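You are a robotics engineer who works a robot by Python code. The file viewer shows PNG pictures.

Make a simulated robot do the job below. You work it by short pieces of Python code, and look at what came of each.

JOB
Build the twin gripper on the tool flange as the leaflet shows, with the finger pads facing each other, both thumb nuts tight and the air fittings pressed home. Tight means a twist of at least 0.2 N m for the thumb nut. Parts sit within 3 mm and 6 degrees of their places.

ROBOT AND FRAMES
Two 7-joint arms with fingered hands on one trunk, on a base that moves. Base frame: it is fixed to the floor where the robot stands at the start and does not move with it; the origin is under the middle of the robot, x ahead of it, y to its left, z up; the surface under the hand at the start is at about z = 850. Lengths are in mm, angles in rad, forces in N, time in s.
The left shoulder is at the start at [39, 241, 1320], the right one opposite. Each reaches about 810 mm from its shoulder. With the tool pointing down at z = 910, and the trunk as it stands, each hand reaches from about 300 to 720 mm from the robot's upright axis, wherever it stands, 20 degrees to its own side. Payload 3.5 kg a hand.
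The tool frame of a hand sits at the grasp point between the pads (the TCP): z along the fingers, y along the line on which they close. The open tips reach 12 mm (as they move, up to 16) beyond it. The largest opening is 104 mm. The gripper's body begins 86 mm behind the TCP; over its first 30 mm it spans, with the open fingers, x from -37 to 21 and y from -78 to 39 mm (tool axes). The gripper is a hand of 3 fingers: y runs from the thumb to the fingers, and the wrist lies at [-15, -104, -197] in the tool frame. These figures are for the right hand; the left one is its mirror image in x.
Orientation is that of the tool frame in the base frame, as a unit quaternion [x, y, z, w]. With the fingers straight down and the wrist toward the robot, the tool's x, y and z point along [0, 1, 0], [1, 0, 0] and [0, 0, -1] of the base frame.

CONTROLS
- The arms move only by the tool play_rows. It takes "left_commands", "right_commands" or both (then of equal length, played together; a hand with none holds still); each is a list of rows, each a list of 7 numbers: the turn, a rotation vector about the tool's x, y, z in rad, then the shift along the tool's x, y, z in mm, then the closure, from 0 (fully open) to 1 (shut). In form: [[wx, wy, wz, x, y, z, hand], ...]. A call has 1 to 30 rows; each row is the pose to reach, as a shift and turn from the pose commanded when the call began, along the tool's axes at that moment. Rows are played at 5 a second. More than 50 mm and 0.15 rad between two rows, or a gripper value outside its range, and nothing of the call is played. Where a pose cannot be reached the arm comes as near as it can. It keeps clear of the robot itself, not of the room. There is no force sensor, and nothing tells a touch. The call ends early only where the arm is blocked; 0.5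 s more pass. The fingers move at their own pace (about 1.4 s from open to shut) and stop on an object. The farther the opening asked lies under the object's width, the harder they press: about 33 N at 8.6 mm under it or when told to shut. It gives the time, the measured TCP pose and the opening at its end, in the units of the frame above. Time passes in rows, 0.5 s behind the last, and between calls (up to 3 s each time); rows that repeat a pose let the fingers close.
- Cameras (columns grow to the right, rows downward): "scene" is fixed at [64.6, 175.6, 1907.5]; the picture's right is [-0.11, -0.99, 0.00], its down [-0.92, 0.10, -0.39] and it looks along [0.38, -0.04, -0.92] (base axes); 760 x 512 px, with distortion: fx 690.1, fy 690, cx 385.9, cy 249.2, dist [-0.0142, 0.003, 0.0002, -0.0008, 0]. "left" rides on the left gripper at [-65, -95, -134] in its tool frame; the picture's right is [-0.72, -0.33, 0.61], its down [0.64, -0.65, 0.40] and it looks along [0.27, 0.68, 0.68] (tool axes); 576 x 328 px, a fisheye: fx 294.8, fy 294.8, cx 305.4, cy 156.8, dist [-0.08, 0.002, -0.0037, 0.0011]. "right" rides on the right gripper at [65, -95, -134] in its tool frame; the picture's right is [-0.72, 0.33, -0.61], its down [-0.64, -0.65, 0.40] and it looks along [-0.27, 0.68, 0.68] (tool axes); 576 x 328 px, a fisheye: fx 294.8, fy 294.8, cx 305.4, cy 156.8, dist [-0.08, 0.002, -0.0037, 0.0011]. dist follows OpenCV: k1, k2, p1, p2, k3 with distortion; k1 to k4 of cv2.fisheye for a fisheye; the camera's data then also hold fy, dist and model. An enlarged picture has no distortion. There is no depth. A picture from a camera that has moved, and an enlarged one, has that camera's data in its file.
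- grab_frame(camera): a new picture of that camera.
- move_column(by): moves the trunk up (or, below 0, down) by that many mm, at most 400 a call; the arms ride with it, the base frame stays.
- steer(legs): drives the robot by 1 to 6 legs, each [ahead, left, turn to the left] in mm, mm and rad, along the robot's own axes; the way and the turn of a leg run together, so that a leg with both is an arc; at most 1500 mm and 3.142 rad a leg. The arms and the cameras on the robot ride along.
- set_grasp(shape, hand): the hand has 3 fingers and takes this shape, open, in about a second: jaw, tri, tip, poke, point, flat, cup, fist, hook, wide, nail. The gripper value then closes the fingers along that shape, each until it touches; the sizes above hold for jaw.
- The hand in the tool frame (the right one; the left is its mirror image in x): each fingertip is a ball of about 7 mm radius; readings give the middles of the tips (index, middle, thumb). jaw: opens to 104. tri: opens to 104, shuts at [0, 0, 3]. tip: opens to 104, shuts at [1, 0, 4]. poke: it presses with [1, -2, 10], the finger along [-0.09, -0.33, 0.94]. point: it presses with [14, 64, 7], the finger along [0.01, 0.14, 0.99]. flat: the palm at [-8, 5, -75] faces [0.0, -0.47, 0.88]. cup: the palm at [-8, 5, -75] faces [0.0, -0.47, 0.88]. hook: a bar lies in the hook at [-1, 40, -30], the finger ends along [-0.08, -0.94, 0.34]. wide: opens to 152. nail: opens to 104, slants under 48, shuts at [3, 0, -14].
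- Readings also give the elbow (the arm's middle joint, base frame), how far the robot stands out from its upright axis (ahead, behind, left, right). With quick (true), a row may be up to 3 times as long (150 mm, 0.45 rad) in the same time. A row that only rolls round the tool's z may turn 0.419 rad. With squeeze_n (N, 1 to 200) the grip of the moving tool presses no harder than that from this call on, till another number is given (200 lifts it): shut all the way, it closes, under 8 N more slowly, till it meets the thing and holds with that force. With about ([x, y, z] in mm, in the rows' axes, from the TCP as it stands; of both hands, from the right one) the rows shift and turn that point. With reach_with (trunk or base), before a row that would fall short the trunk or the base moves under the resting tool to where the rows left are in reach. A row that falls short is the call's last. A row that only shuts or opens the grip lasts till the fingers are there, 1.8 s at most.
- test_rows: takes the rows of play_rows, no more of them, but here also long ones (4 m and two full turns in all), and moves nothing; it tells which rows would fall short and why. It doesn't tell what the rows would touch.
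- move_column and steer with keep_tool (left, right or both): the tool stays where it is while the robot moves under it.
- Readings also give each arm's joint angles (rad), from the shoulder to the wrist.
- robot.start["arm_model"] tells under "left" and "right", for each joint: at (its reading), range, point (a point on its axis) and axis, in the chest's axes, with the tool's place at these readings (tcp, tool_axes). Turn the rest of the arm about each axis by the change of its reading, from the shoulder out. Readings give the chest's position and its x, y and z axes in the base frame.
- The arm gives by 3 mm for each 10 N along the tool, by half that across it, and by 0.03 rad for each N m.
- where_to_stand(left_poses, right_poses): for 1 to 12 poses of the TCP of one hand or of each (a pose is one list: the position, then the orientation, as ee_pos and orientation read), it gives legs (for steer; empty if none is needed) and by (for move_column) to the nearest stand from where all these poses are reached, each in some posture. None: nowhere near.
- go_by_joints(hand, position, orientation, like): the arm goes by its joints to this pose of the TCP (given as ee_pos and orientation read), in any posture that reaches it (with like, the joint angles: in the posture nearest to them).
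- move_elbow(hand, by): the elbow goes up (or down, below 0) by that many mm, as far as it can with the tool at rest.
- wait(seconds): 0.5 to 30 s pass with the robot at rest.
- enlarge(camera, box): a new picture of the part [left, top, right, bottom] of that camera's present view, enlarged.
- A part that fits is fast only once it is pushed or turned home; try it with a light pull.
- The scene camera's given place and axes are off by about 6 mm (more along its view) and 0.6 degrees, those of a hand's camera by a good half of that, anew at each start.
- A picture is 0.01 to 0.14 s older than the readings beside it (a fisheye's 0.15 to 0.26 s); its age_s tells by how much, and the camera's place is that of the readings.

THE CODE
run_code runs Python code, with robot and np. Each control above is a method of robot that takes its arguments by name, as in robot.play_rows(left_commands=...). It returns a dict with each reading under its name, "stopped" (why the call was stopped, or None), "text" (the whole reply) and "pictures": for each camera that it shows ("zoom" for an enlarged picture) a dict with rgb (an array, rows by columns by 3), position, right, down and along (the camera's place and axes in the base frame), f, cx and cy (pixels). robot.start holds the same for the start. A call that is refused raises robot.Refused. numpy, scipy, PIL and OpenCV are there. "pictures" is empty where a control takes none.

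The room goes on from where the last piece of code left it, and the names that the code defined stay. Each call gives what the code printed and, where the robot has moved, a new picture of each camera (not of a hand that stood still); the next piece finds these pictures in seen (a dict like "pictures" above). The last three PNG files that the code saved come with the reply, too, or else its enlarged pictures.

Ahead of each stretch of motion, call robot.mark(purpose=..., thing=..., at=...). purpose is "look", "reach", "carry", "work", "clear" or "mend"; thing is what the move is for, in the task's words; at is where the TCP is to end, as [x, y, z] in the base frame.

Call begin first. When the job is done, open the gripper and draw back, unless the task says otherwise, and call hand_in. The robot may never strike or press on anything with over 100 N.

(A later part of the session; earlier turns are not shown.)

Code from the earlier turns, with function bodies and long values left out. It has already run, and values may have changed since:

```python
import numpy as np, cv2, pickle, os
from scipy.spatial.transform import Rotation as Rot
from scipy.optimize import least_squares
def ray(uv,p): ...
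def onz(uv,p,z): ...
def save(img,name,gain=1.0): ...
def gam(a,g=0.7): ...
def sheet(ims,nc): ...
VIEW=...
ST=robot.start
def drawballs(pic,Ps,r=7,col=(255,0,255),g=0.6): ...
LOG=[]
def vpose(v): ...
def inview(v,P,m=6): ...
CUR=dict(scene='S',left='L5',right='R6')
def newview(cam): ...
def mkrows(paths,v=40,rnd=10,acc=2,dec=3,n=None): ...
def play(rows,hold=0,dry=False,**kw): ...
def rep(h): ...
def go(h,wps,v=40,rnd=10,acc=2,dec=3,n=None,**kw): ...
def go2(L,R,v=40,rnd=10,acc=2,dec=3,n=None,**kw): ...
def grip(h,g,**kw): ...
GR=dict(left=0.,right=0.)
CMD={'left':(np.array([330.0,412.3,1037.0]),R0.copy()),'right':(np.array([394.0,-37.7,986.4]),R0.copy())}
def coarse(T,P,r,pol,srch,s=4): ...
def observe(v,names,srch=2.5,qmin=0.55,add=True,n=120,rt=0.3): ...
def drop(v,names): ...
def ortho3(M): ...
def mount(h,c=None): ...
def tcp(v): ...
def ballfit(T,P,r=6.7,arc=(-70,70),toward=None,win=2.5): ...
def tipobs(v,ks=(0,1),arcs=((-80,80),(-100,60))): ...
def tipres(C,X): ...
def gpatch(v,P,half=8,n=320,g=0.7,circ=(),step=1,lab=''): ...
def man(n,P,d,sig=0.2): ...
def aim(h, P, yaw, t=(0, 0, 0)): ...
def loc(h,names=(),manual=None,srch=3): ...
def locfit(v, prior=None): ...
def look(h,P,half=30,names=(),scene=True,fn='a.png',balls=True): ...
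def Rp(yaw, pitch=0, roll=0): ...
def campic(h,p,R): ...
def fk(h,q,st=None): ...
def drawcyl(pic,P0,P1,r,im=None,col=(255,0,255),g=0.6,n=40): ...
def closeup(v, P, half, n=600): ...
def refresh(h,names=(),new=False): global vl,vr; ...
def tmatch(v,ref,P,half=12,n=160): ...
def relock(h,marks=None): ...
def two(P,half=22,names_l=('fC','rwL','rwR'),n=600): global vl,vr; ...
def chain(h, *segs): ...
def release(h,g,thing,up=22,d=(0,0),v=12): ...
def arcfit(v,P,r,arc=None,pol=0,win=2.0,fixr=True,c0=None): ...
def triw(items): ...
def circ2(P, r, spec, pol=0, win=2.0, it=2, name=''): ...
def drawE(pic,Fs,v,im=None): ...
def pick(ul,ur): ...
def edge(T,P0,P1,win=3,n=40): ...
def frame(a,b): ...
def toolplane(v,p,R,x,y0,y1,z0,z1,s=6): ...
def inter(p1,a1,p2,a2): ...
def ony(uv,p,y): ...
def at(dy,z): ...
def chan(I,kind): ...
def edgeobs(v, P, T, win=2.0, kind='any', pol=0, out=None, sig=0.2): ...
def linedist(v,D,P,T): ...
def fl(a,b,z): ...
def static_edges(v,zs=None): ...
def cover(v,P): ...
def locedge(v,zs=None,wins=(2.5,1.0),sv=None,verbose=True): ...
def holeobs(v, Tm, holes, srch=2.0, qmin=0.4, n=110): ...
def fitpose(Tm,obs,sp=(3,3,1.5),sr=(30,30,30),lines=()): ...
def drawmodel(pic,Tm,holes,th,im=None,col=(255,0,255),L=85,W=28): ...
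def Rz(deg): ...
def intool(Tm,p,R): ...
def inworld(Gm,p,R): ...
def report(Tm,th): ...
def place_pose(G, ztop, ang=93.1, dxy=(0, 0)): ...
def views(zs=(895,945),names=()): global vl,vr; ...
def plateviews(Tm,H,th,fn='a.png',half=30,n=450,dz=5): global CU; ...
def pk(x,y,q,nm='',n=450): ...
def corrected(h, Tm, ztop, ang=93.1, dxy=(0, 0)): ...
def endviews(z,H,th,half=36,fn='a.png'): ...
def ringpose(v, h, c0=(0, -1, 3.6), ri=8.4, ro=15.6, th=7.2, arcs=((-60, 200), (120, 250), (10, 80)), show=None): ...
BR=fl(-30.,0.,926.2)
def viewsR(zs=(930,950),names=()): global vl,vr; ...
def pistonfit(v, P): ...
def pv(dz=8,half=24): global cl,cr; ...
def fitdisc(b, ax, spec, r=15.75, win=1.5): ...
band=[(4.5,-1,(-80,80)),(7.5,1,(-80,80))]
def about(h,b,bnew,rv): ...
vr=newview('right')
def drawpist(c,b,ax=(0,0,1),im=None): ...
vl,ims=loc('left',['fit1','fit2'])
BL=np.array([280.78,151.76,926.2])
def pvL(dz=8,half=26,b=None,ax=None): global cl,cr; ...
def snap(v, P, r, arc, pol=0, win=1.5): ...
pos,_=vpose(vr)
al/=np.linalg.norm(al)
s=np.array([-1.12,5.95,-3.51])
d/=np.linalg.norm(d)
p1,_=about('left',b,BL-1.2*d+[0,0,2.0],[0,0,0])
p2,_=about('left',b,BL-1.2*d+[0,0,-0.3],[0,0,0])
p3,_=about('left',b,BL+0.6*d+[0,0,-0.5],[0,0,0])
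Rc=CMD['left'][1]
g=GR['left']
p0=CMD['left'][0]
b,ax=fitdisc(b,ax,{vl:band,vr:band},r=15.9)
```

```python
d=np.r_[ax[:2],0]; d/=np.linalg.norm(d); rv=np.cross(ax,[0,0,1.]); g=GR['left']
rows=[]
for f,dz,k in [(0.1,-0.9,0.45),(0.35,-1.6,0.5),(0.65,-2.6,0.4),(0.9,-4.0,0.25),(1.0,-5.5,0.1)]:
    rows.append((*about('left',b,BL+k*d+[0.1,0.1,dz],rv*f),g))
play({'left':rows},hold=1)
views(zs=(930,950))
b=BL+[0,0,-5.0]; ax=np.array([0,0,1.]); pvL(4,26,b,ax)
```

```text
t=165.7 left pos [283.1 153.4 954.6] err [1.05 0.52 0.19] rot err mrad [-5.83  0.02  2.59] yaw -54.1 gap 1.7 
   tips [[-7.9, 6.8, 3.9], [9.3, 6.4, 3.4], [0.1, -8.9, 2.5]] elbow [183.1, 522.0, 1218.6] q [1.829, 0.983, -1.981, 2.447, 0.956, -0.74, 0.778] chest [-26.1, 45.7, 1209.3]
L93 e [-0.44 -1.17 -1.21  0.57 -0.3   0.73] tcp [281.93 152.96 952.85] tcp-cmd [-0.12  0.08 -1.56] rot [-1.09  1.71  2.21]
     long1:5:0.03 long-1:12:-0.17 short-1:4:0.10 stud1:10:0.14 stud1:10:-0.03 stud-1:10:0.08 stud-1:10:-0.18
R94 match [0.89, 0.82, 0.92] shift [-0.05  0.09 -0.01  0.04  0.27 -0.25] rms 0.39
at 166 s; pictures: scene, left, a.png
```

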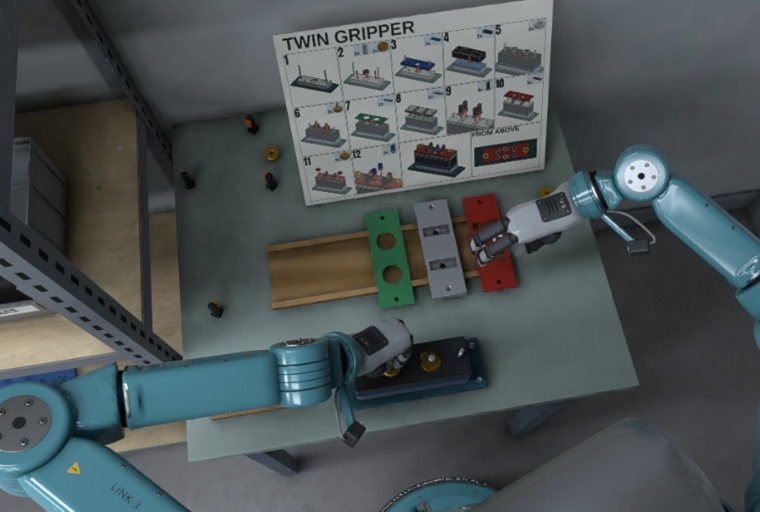

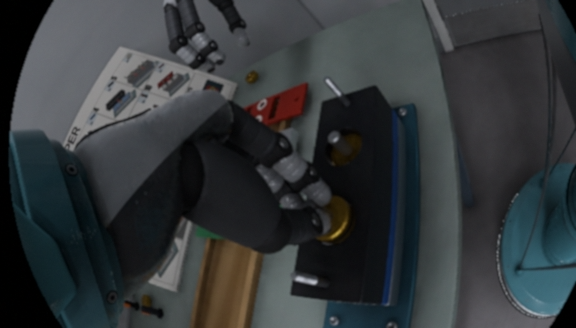

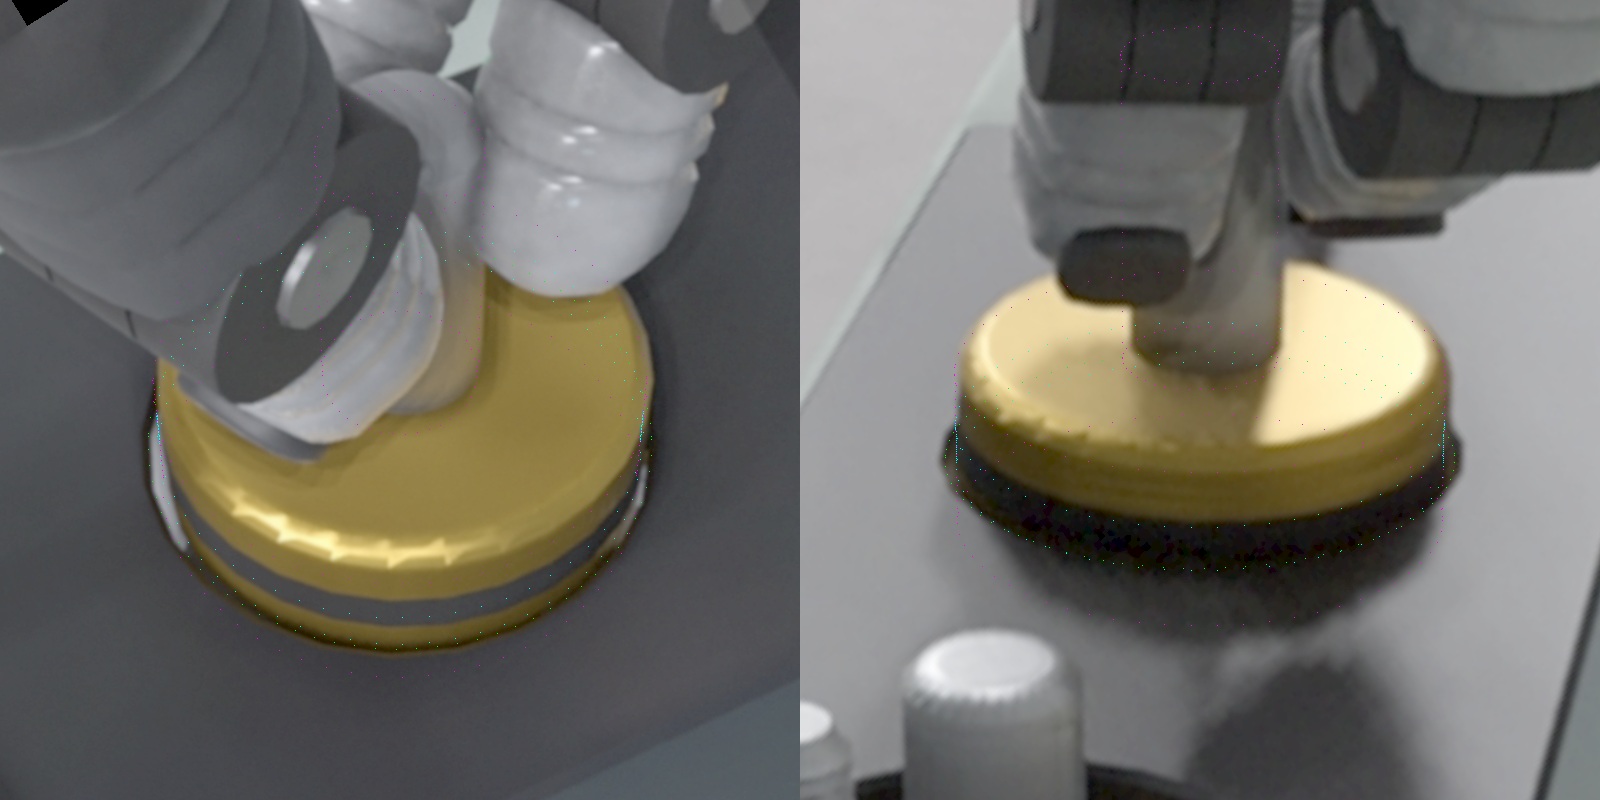

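```python
b=BL+[0,0,-4.2]
b,ax=fitdisc(b,ax,{vl:band,vr:[(7.5,1,(-80,80))]},r=15.9); print(b-BL); pvL(4,26,b,ax)
```

```text
bottom [281.04 151.29 922.08] axis [  21.   -3. 1000.] n [28, 29, 29] med [0.05, 0.07, 0.03]
[ 0.26 -0.47 -4.12]
at 166 s; pictures: a.png
```

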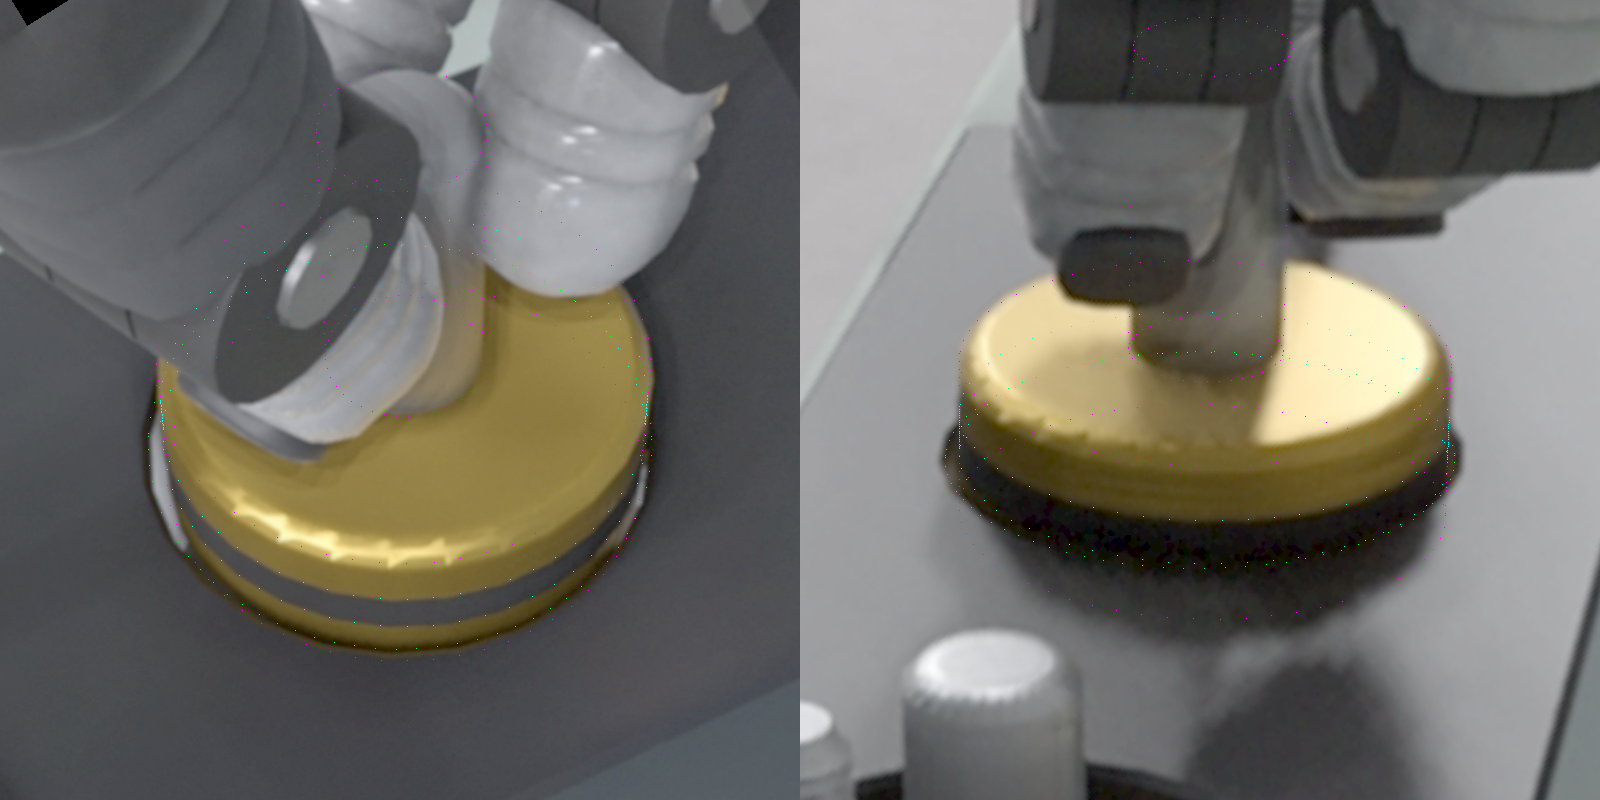

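```python
p0,Rc=CMD['left']; g=GR['left']
rows=[(p0+o,Rc,g) for o in np.array([[-0.4,0.3,-1.5],[-0.7,0.4,-4],[-0.8,0.5,-7],[-0.8,0.5,-10],[-0.8,0.5,-12.]])]
play({'left':rows},hold=1)
views(zs=(930,950)); pvL(6,30)
```

```text
t=167.2 left pos [282.  153.2 941.4] err [ 0.75 -0.18 -1.01] rot err mrad [-2.68  3.11  0.56] yaw -54.1 gap 1.7 
   tips [[-7.9, 6.8, 3.9], [9.3, 6.4, 3.4], [0.1, -8.9, 2.5]] elbow [184.6, 521.3, 1209.5] q [1.784, 0.981, -1.988, 2.438, 0.899, -0.735, 0.794] chest [-26.1, 45.7, 1209.3]
L95 e [-0.99 -0.52 -1.26 -0.13  0.65  2.52] tcp [281.08 153.51 940.59] tcp-cmd [-0.17  0.13 -1.82] rot [1.93 2.34 3.96]
     long1:5:0.52 long-1:12:-0.11 short-1:3:0.14 stud1:10:0.13 stud1:10:-0.05 stud-1:10:0.15 stud-1:10:-0.14
R96 match [0.89, 0.81, 0.92] shift [-0.01 -0.01 -0.05 -0.07  0.17 -0.18] rms 0.31
at 167 s; pictures: scene, left, a.png
```

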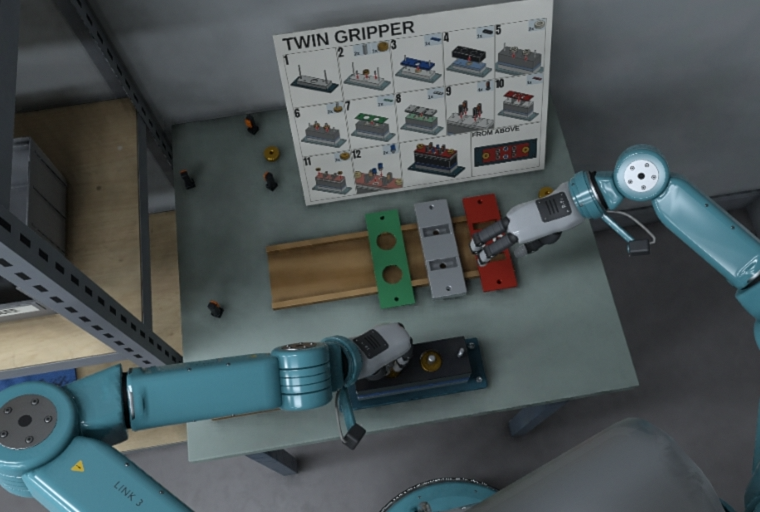

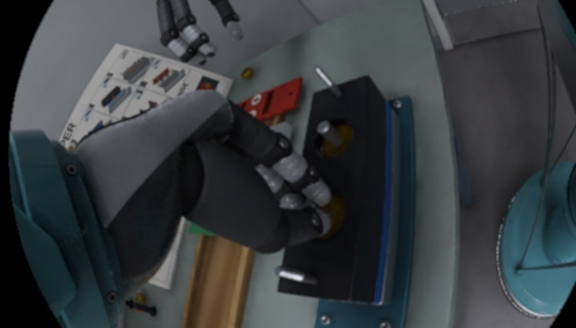

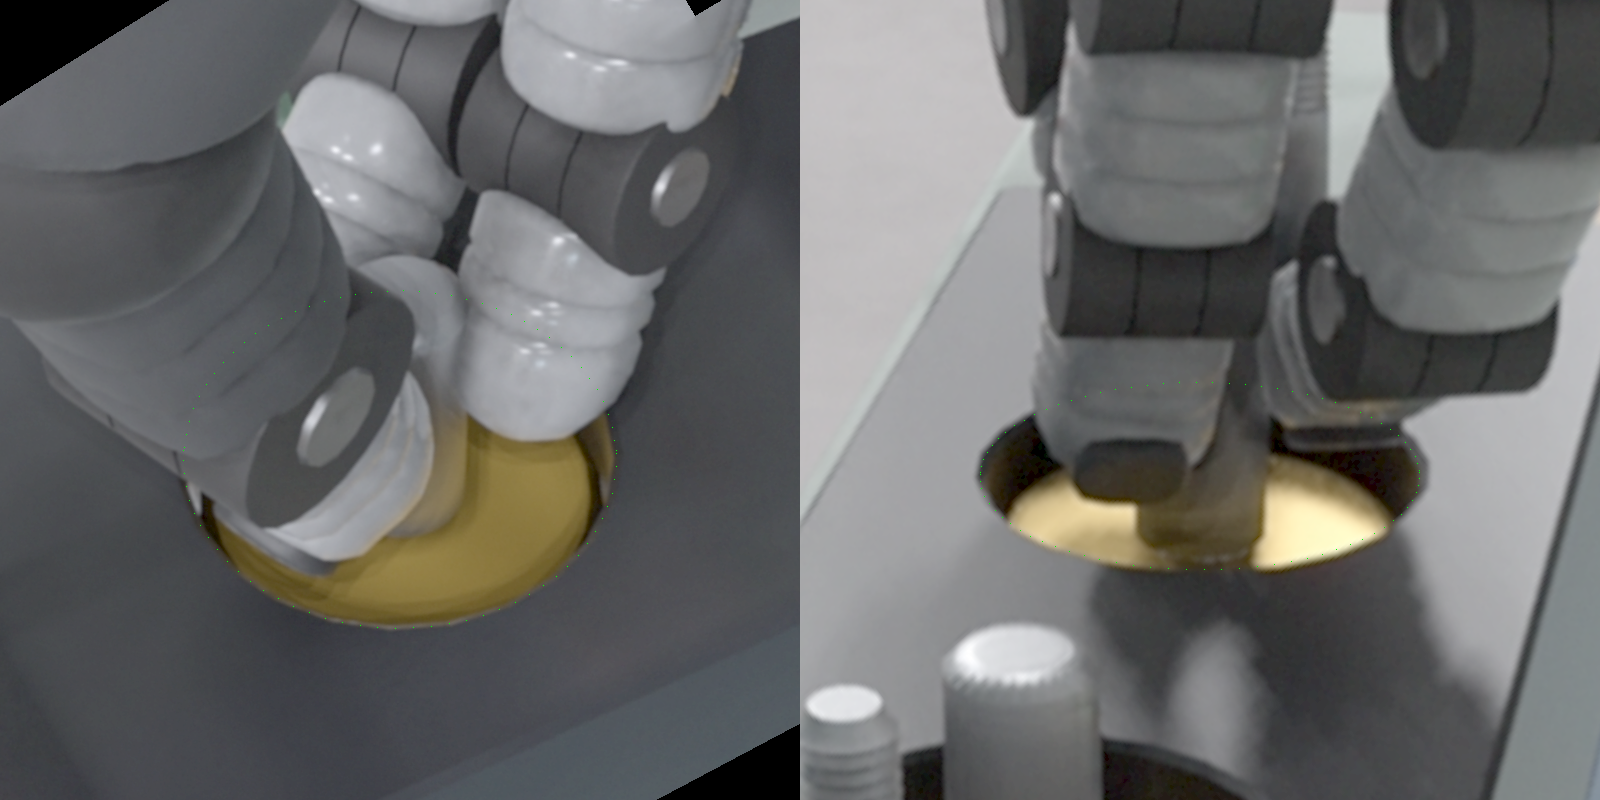

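```python
for L in LOG:
    for h in ('left','right'):
        gp=L.get(h+'_finger_gap')
        if gp is not None and 45<gp<70: print(L['time'],h,gp,L[h+'_fingertips'],L[h+'_ee_pos'] if h+'_ee_pos' in L else '') if (h=='left') else None
newview('scene')
P=np.array([475,300,858.])
cl=closeup('S',P+[0,20,0],70,700); cr=closeup(vr,P+[0,20,0],70,700)
save(sheet([gam(cl['rgb'],0.8),gam(cr['rgb'],0.8)],2),'a.png')
```

```text
54.6 left 49.7 [[-8.0, 33.4, 3.6], [8.2, 33.0, 4.3], [0.1, -34.5, 2.7]] [638.2, 404.4, 900.0]
55.9 left 45.4 [[-8.1, 30.1, 4.7], [9.5, 29.8, 2.8], [0.6, -30.6, 3.2]] [637.3, 402.3, 865.2]
65.8 left 45.9 [[-8.3, 29.6, 3.3], [9.0, 29.6, 4.3], [0.0, -31.2, 2.5]] [282.3, 123.8, 917.1]
76.9 left 48.7 [[-7.6, 33.5, 3.6], [7.6, 33.0, 3.2], [-0.2, -31.2, 3.6]] [468.9, 312.3, 870.0]
81.5 left 48.7 [[-7.6, 33.5, 3.6], [8.8, 34.4, 2.7], [-1.0, -31.5, 3.4]] [281.1, 121.3, 973.4]
83.9 left 48.9 [[-8.5, 33.2, 4.0], [9.0, 33.0, 3.6], [-1.2, -32.1, 3.4]] [281.7, 120.2, 957.5]
86.8 left 48.9 [[-8.5, 33.2, 4.0], [9.0, 33.0, 3.6], [-1.2, -32.1, 3.4]] [282.2, 119.8, 888.3]
95.2 left 45.4 [[-8.3, 32.3, 4.0], [8.7, 32.8, 4.7], [-0.2, -31.1, 3.0]] [475.0, 222.7, 890.5]
at 167 s; pictures: a.png
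```

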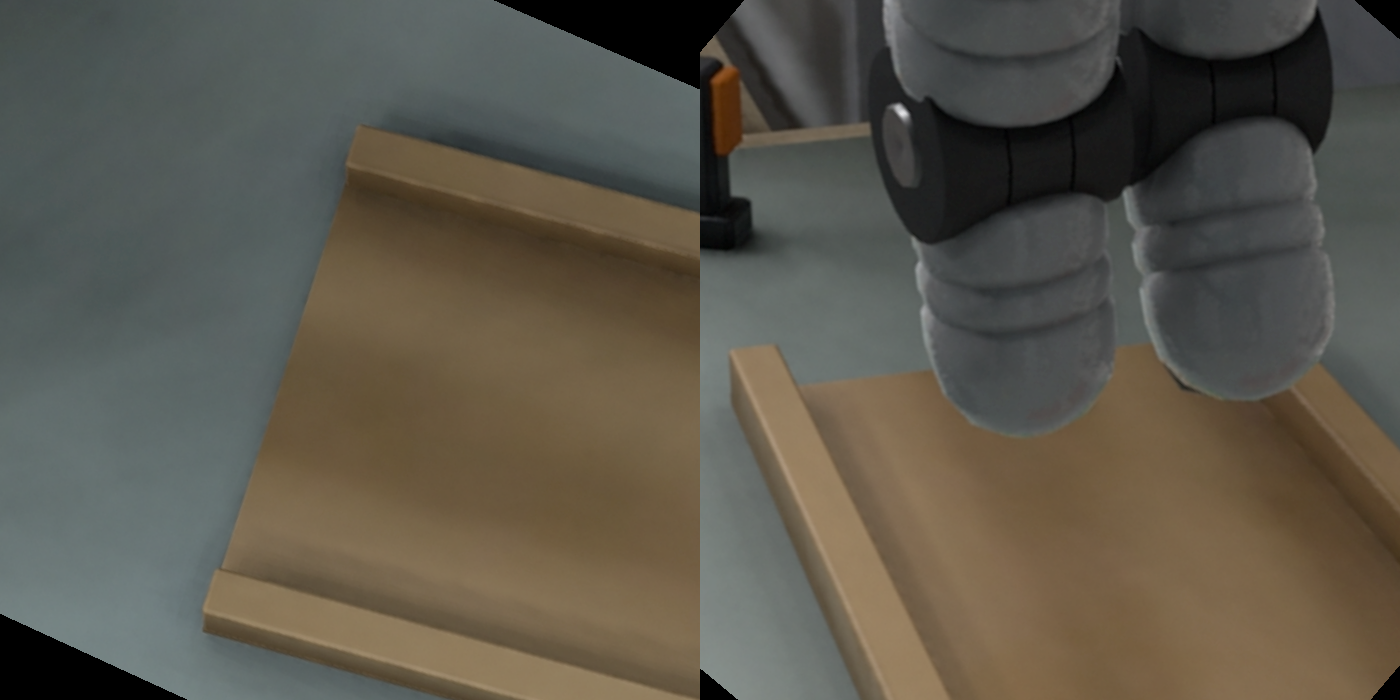

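```python
A=pick((204,611),(730,349)); B=pick((216,569),(776,346)); C=pick((204,630),(731,402))
def zon(uv,c,xy):
    d=ray(uv,c)[0]; t=((np.array(xy[:2])-c['position'][:2])@d[:2])/(d[:2]@d[:2]); return (c['position']+t*d)[2]
zt=(A[2]+B[2])/2
Ft=onz((347,166),cl,zt); print(Ft,'far rail inner foot z',zon((347,182),cl,Ft),'near outer foot',zon((204,630),cl,A),zon((31,402),cr,A))
# floor end edge seen by the right camera
for z in (851,852,853,854,855): print(z,onz((103,386),cr,z),onz((400,351),cr,z),onz((222,570),cl,z),onz((345,186),cl,z))
```

```text
pick [412.09 328.32 860.94] [0.06 0.06]
pick [421.33 329.16 860.31] [0.07 0.07]
pick [411.99 328.64 849.35] [0.29 0.29]
[511.83 333.5  860.62] far rail inner foot z 852.7717688898908 near outer foot 850.2359177488577 849.3775840593007
851 [426.33 329.18 851.  ] [488.46 332.5  851.  ] [424.8  329.34 851.  ] [511.6  333.86 851.  ]
852 [426.05 327.02 852.  ] [487.91 330.33 852.  ] [424.46 329.19 852.  ] [511.18 333.71 852.  ]
853 [425.76 324.86 853.  ] [487.37 328.15 853.  ] [424.11 329.05 853.  ] [510.75 333.56 853.  ]
854 [425.48 322.7  854.  ] [486.82 325.98 854.  ] [423.77 328.9  854.  ] [510.33 333.41 854.  ]
855 [425.2  320.54 855.  ] [486.27 323.8  855.  ] [423.42 328.76 855.  ] [509.9  333.26 855.  ]
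at 167 s; pictures: none, as the robot has not moved
```

```python
p0,Rc=CMD['left']
robot.mark(purpose='clear',thing='second piston',at=[290.,152.,972.])
rows=chain('left',([(p0+[0,0,0.3],Rc,0.86),(p0+[0,0,0.8],Rc,0.86)],None),([(p0+[1,0,26],)],dict(v=14,acc=2,dec=0.01)))
play({'left':rows})
GC=np.array([477.0,132.2,861.5])
robot.mark(purpose='reach',thing='green gasket',at=[477.,132.5,864.4])
go('left',[((305,150,978),-56,0.8),((390,141,965),-74,0.55),((465,134,912),-87.04,0.42),((477.6,133.2,886),-87.04,0.42)],v=40,rnd=14,acc=1,dec=4,hold=1)
vr=relock('right'); vl,ims=loc('left',('gF','gN','gsF','gsN','ysN','ysF','scr1','scr2')); locfit(vl)
cl,cr=closeup(vl,GC+[0,0,10],62,800),closeup(vr,GC+[0,-10,10],62,800)
save(sheet([gam(cl['rgb'],.7),gam(cr['rgb'],.7)],2),'a.png')
save(sheet([drawcyl(closeup(vr,B_+[0,0,8],25,400),B_+[0,0,16],B_+[0,0,0],5) for B_ in (BL,BR)]+ims,6),'b.png')
```

```text
t=169.6 left pos [282.5 154.2 968.8] err [0.25 0.82 0.39] rot err mrad [-1.49 -0.74 -1.24] yaw -54.1 gap 16.2 
   tips [[-9.5, 13.0, 4.2], [8.9, 13.2, 2.6], [-0.4, -14.9, 2.7]] elbow [181.9, 521.2, 1227.3] q [1.861, 0.993, -1.957, 2.461, 1.018, -0.759, 0.757] chest [-26.1, 45.8, 1209.3]
t=171.9 left pos [478.4 132.7 885. ] err [ 0.8 -0.5 -1. ] rot err mrad [-3.95 -2.1   0.33] yaw -87.0 gap 58.3 
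   tips [[-9.2, 37.0, 3.6], [9.0, 37.6, 4.0], [0.3, -37.2, 3.5]] elbow [267.3, 397.0, 1159.7] q [1.531, 0.471, -1.735, 1.194, 2.098, -0.887, -1.058] chest [-26.0, 45.0, 1212.5]
R97 match [0.89, 0.77, 0.92] shift [ 0.04 -0.04  0.1   0.01  0.12 -0.09] rms 0.39
Traceback (most recent call last):
  File "code121", line 8, in <module>
    vr=relock('right'); vl,ims=loc('left',('gF','gN','gsF','gsN','ysN','ysF','scr1','scr2')); locfit(vl)
                               ~~~^^^^^^^^^^^^^^^^^^^^^^^^^^^^^^^^^^^^^^^^^^^^^^^^^^^^^^^^^^
  File "code34", line 6, in loc
    v=newview(h); ims=observe(v,names,srch=srch); return v,ims
                      ~~~~~~~^^^^^^^^^^^^^^^^^^^
  File "code25", line 20, in observe
    P=PT[nm]; f=FEAT[nm]
                ~~~~^^^^
KeyError: 'ysF'
at 172 s; pictures: scene, left, 1231_zoom.png, 1232_zoom.png, 1233_zoom.png
```

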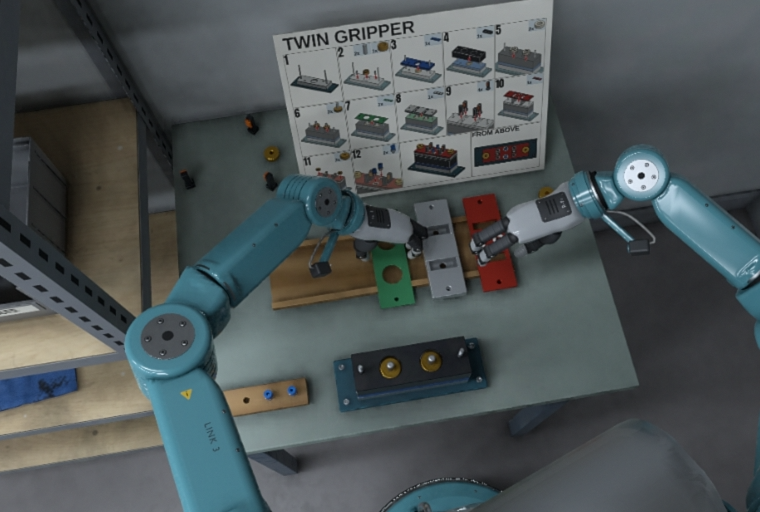

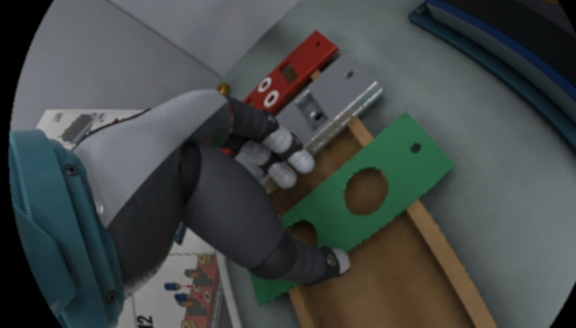

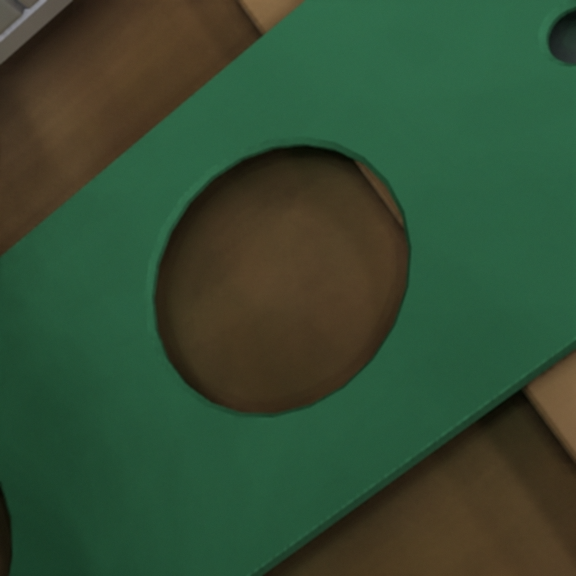

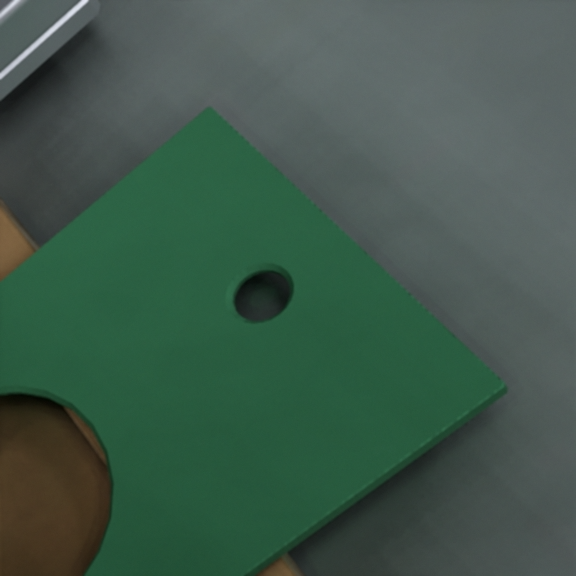

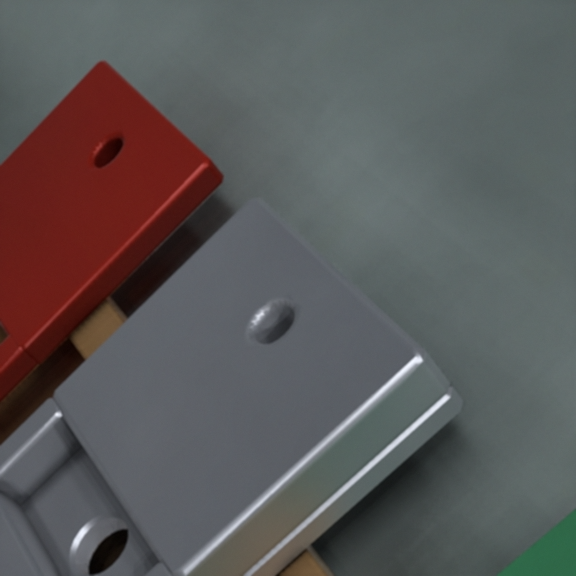

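```python
vl=CUR['left']
_chan=chan
def chan(I,kind):
    s=I.sum(-1)+30
    if kind=='green': return ((I[...,1]-0.5*(I[...,0]+I[...,2]))/s*40)[...,None]
    if kind=='red': return ((I[...,0]-0.5*(I[...,1]+I[...,2]))/s*40)[...,None]
    if kind=='orange': return ((I[...,0]-I[...,2])/s*40)[...,None]
    return _chan(I,kind)
def plateedges(v,Tm,th,kind,win=2.0,L=85,W=28,holes=(),ch=0.0):
    # silhouette edges of a plate as seen from v
    c,Rm=Tm; pos,_=vpose(v); out=[]; q=Rm.T@(pos-c); pol=0 if kind=='any' else -1; items=[]
    for sg in (1,-1):
        z=-th+ch if q[1]*sg>W else -ch; a=np.linspace(-L+4,L-4,40); items.append((np.c_[a,0*a+sg*W,0*a+z],np.tile([1.,0,0],(40,1)),np.tile([0,sg,0],(40,1)),'long%d'%sg))
        z=-th+ch if q[0]*sg>L else -ch; a=np.linspace(-W+4,W-4,16); items.append((np.c_[0*a+sg*L,a,0*a+z],np.tile([0,1.,0],(16,1)),np.tile([sg,0,0],(16,1)),'short%d'%sg))
    for x,r in holes:
        an=np.linspace(0,2*np.pi,36,endpoint=False); n=np.c_[np.cos(an),np.sin(an),0*an]; P=np.array([x,0,0])+r*n
        P[:,2]=np.where(((q-P)[:,:2]*n[:,:2]).sum(1)>0,0,-th); items.append((P,np.c_[-np.sin(an),np.cos(an),0*an],-n,'hole%d'%x))
    for P,T,N,nm in items:
        Pw=c+P@Rm.T; m=np.array([inview(v,X) for X in Pw])
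        if not m.any(): continue
        if CUR[VIEW[v]['cam']]==v: cover(v,Pw[m])
        D,ok,o,w=edgeobs(v,Pw[m],T[m]@Rm.T,win,kind,pol,N[m]@Rm.T); ok&=w>0.35*np.percentile(w,80)
        if ok.sum()>2: out.append((v,D[ok],P[m][ok],T[m][ok],nm,o[ok]))
    return out
def fitplate(Tm,vs,th,kind,holes=(),sp=(3,3,1.5),sr=(30,30,30),wins=(2.5,1.0),**kw):
    for win in wins:
        E=[e for v in vs for e in plateedges(v,Tm,th,kind,win,holes=holes,**kw)]; c,Rm=Tm
        def f(x):
            R=Rot.from_rotvec(x[3:]/1000).as_matrix()@Rm
            r=np.concatenate([linedist(v,D,c+x[:3]+P@R.T,T@R.T)/0.25 for v,D,P,T,*_ in E]); return np.r_[0.6*np.sign(r)*np.sqrt(np.log1p(r*r)+1e-18),x[:3]/sp,x[3:]/sr]
        q=least_squares(f,np.zeros(6)); Tm=(c+q.x[:3],Rot.from_rotvec(q.x[3:]/1000).as_matrix()@Rm)
    sd=np.sqrt(np.diag(np.linalg.inv(q.jac.T@q.jac))); c,R=Tm
    print('plate',c,'ang %.2f'%np.degrees(np.arctan2(R[1,0],R[0,0])),'normal',(R[:2,2]*1000).round(1),'+-',sd)
    print('   ',' '.join(f"{v}.{nm}:{len(D)}:{np.median(o):.2f}" for v,D,P,T,nm,o in E)); return Tm
TG=(np.array([477.0,132.2,862.2]),Rz(2.96)); HG={'sF':((73,0,0),3.4,0),'sN':((-73,0,0),3.4,0),'F':((30,0,0),16.3,0),'N':((-30,0,0),16.3,0)}
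print(tcp(vl)[0],tcp(vl)[0]-CMD['left'][0])
T1=fitplate(TG,[vl],1.5,'green',holes=((30,16.3),(-30,16.3),(-73,3.4),(73,3.4)),sr=(1,1,10))
T2=fitplate(TG,['S'],1.5,'green',holes=((30,16.3),(-30,16.3),(-73,3.4),(73,3.4)),sp=(3,3,0.1),sr=(1,1,10))
T3=fitplate(TG,[vl,vr,'S'],1.5,'green',holes=((30,16.3),(-30,16.3),(-73,3.4),(73,3.4)),sr=(1,1,10))
p,R=tcp(vl); print('in tool',intool(T1,p,R))
cl,cr=closeup(vl,GC+[0,0,10],75,800),closeup(vr,GC+[0,-10,10],62,800)
save(sheet([drawmodel(c,T1,HG,1.5) for c in (cl,cr)],2),'a.png')
save(sheet([drawcyl(closeup(vr,B_+[0,0,8],25,400),B_+[0,0,16],B_+[0,0,0],5) for B_ in (BL,BR)],2),'b.png')
```

```text
[477.31 132.86 884.42] [-0.29 -0.34 -1.58]
plate [477.02 131.95 861.35] ang 2.87 normal [-0.2  0.3] +- [0.07 0.11 0.16 0.97 0.95 1.27]
    L98.long1:30:0.00 L98.short1:9:0.00 L98.long-1:29:0.00 L98.short-1:16:-0.05 L98.hole30:16:-0.15 L98.hole-30:36:-0.20 L98.hole-73:36:-0.10
plate [477.57 132.   862.22] ang 2.99 normal [-0.3  0.1] +- [0.08 0.1  0.1  1.   0.99 2.2 ]
    S.long1:24:0.15 S.long-1:25:0.35 S.short-1:16:0.05 S.hole30:13:0.25 S.hole-30:36:-0.05 S.hole-73:36:0.35
plate [477.3  132.44 862.49] ang 2.91 normal [ 0.7 -0.9] +- [0.05 0.06 0.08 0.95 0.9  1.14]
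    L98.long1:30:0.08 L98.short1:9:-0.85 L98.long-1:29:-0.35 L98.short-1:16:0.10 L98.hole30:16:-0.45 L98.hole-30:36:0.03 L98.hole-73:36:-0.12 R97.long1:24:0.20 R97.long-1:18:-0.15 R97.short-1:16:-0.20 R97.hole30:4:-0.70 R97.hole-30:36:-0.17 R97.hole-73:36:0.00 S.long1:24:-0.30 S.long-1:22:0.80 S.short-1:16:-0.07 S.hole30:14:0.35 S.hole-30:36:-0.10 S.hole-73:36:0.33
in tool (array([-0.43,  0.88, 23.07]), array([[ 1.,  0.,  0.],
       [ 0., -1.,  0.],
       [ 0., -0., -1.]]))
at 172 s; pictures: a.png, b.png
```

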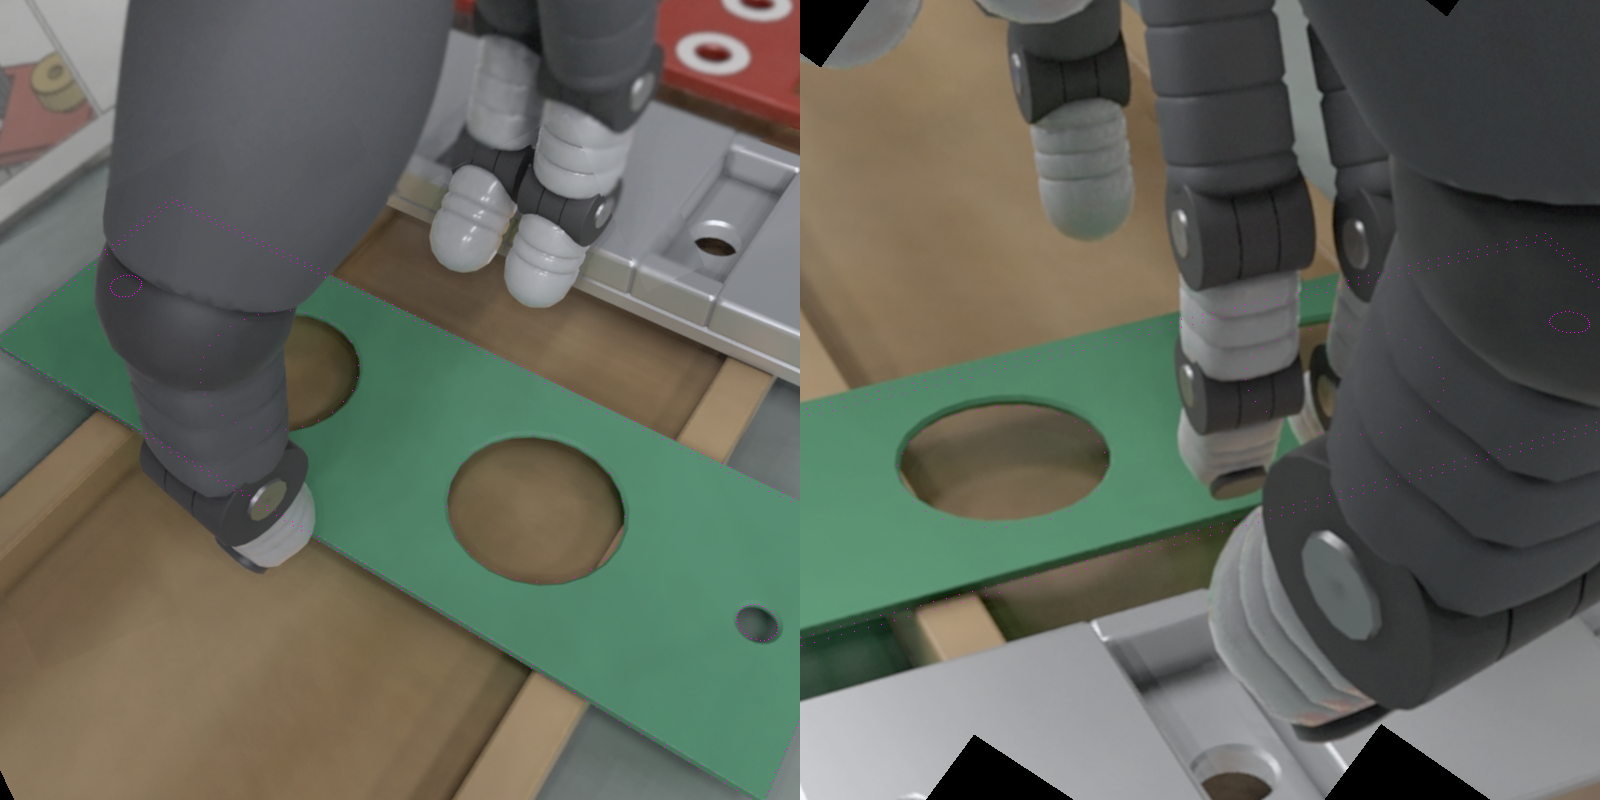

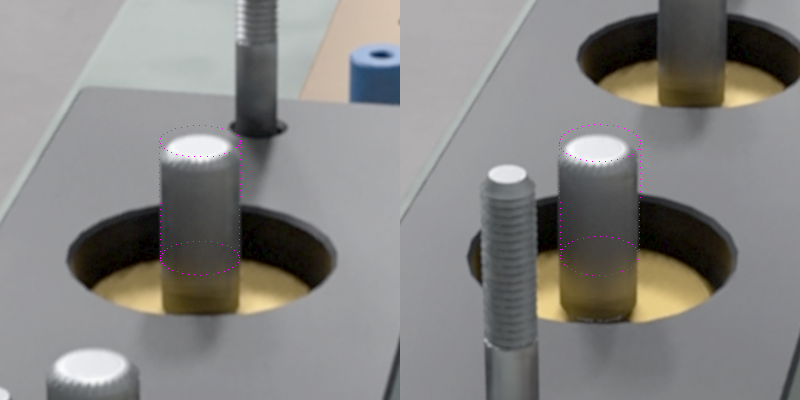

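```python
p0,Rc=CMD['left']
tgt=p0+Rc@np.array([-0.4,0.5,20.8])
go('left',[(tgt,)],v=8,acc=1.5,dec=2,hold=1)
vl,_=loc('left',()); vr=relock('right')
T1=fitplate(T1,[vl],1.5,'green',holes=((30,16.3),(-30,16.3),(-73,3.4)),sr=(1,1,10))
p,R=tcp(vl); print('in tool',intool(T1,p,R)[0])
cl,cr=closeup(vl,GC+[0,0,5],55,800),closeup(vr,GC+[0,-25,10],40,800)
save(sheet([drawballs(cl,p+np.array(ST['left_fingertips'])@R.T),gam(cr['rgb'],0.6)],2),'a.png')
```

```text
t=173.4 left pos [477.  132.  864.2] err [-0.23 -0.68 -1.  ] rot err mrad [-5.89 -4.15  2.33] yaw -87.0 gap 58.3 
   tips [[-9.2, 37.0, 3.6], [9.0, 35.4, 4.9], [0.3, -37.2, 3.5]] elbow [268.2, 392.8, 1145.9] q [1.484, 0.456, -1.726, 1.157, 2.087, -0.871, -1.089] chest [-26.1, 45.2, 1212.5]
R100 match [0.89, 0.77, 0.92] shift [-0.03  0.06  0.01  0.04  0.15 -0.13] rms 0.37
plate [476.77 131.51 862.3 ] ang 2.97 normal [-0.2  0.8] +- [0.07 0.12 0.14 0.96 0.93 1.4 ]
    L99.long1:30:0.00 L99.short1:12:0.00 L99.long-1:26:0.05 L99.short-1:16:-0.05 L99.hole30:12:-0.15 L99.hole-30:36:-0.20 L99.hole-73:36:-0.10
in tool [0.02 0.85 2.04]
at 174 s; pictures: scene, left, a.png
```

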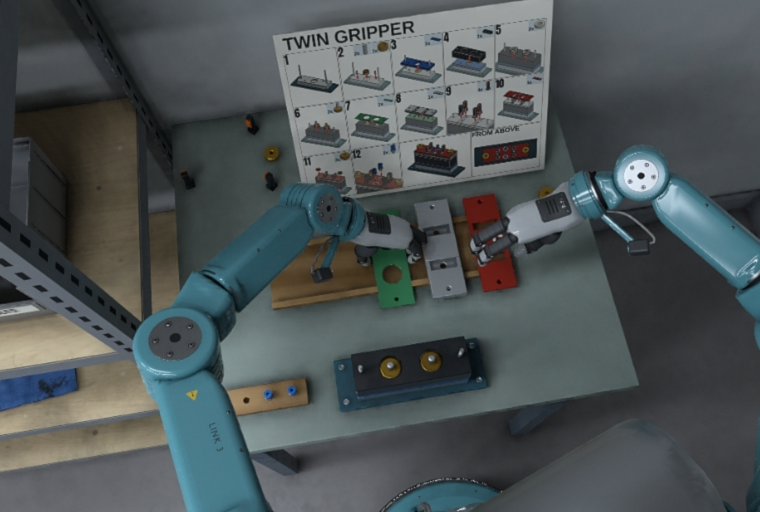

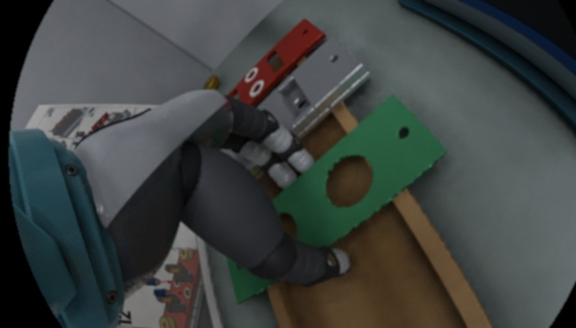

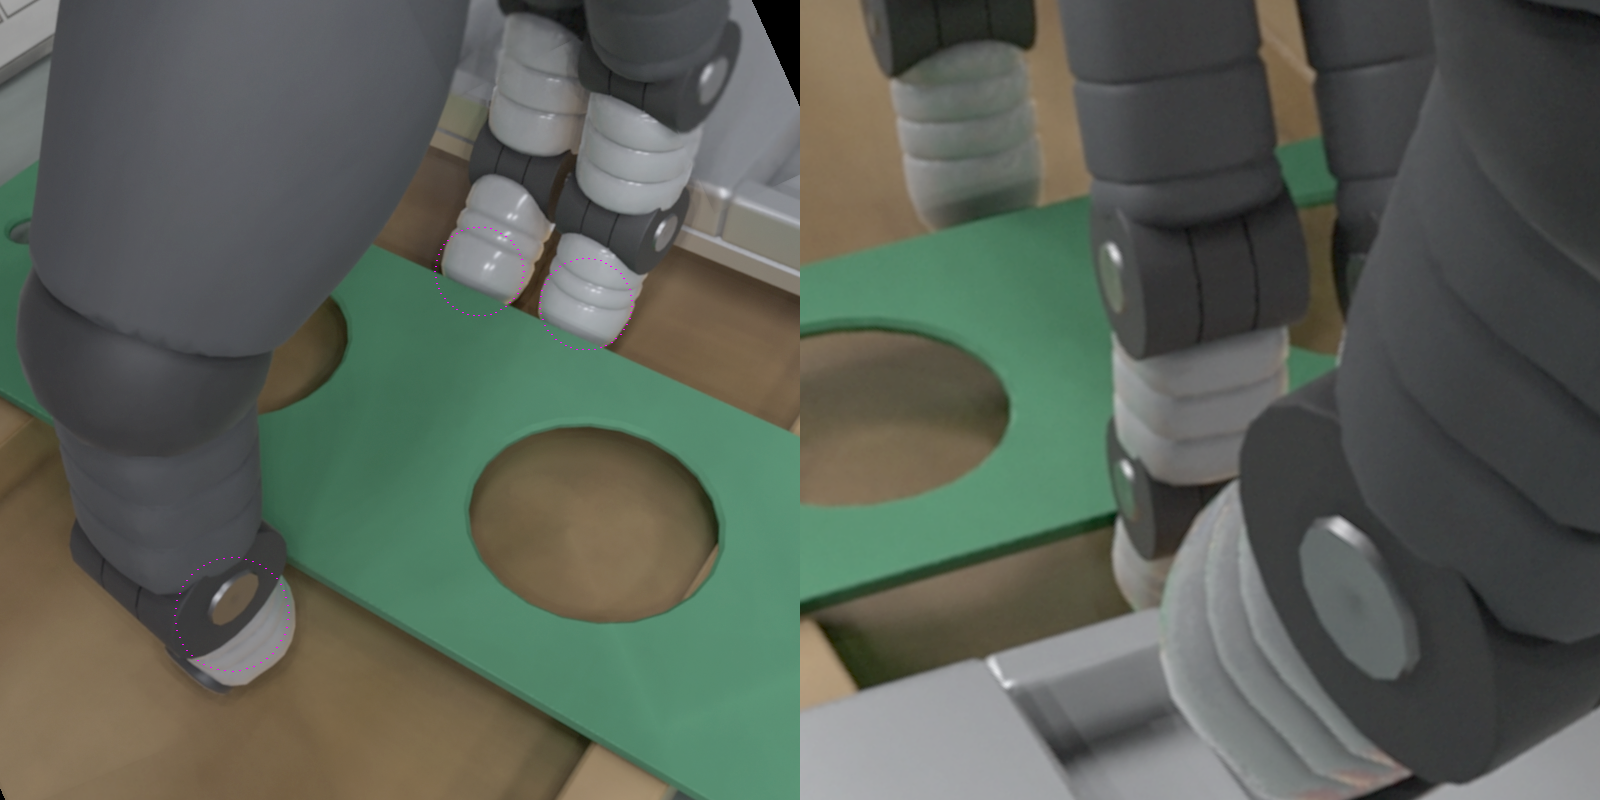

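```python
p0,Rc=CMD['left']
robot.mark(purpose='carry',thing='green gasket',at=[282.,122.,930.])
play({'left':[(p0,Rc,0.515),(p0,Rc,0.515),(p0+[0,0.3,2],Rc,0.515),(p0+[0,0.6,6],Rc,0.515),(p0+[0,1,11],Rc,0.515),(p0+[0,1,14],Rc,0.515)]},hold=1,squeeze_n=5)
vl,_=loc('left',()); vr=relock('right'); p,R=tcp(vl)
T1=inworld((np.array([0,0,2.]),R.T@Rz(2.96)),p,R)
T1=fitplate(T1,[vl],1.5,'green',holes=((30,16.3),(-30,16.3),(-73,3.4)),sr=(60,60,20),wins=(3.5,2,1))
Gg=intool(T1,p,R); print('in tool',Gg[0],Gg[1][:,2]*1000)
cl,cr=closeup(vl,T1[0],75,800),closeup(vr,T1[0],90,800)
save(sheet([drawmodel(c,T1,HG,1.5) for c in (cl,cr)],2),'a.png')
```

```text
t=176.0 left pos [476.1 133.6 880. ] err [-1.13 -0.08  0.8 ] rot err mrad [-1.9  -4.05  2.33] yaw -87.0 gap 51.2 
   tips [[-9.3, 34.1, 4.4], [9.0, 33.2, 3.9], [1.2, -34.0, 2.6]] elbow [270.7, 397.8, 1155.1] q [1.508, 0.471, -1.721, 1.187, 2.08, -0.887, -1.063] chest [-26.0, 45.0, 1212.4]
R102 match [0.89, 0.76, 0.92] shift [ 0.04 -0.08 -0.08 -0.15  0.03 -0.09] rms 0.29
plate [477.54 134.13 877.53] ang 2.48 normal [ 10.3 -14.9] +- [0.07 0.16 0.22 4.32 3.07 2.26]
    L101.long1:31:-0.05 L101.short1:13:0.00 L101.long-1:26:0.00 L101.short-1:16:0.00 L101.hole30:10:-0.17 L101.hole-30:36:-0.20 L101.hole-73:36:-0.15
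in tool [ 0.6  -0.16  0.36] [  13.67   15.51 -999.79]
at 176 s; pictures: scene, left, a.png
```

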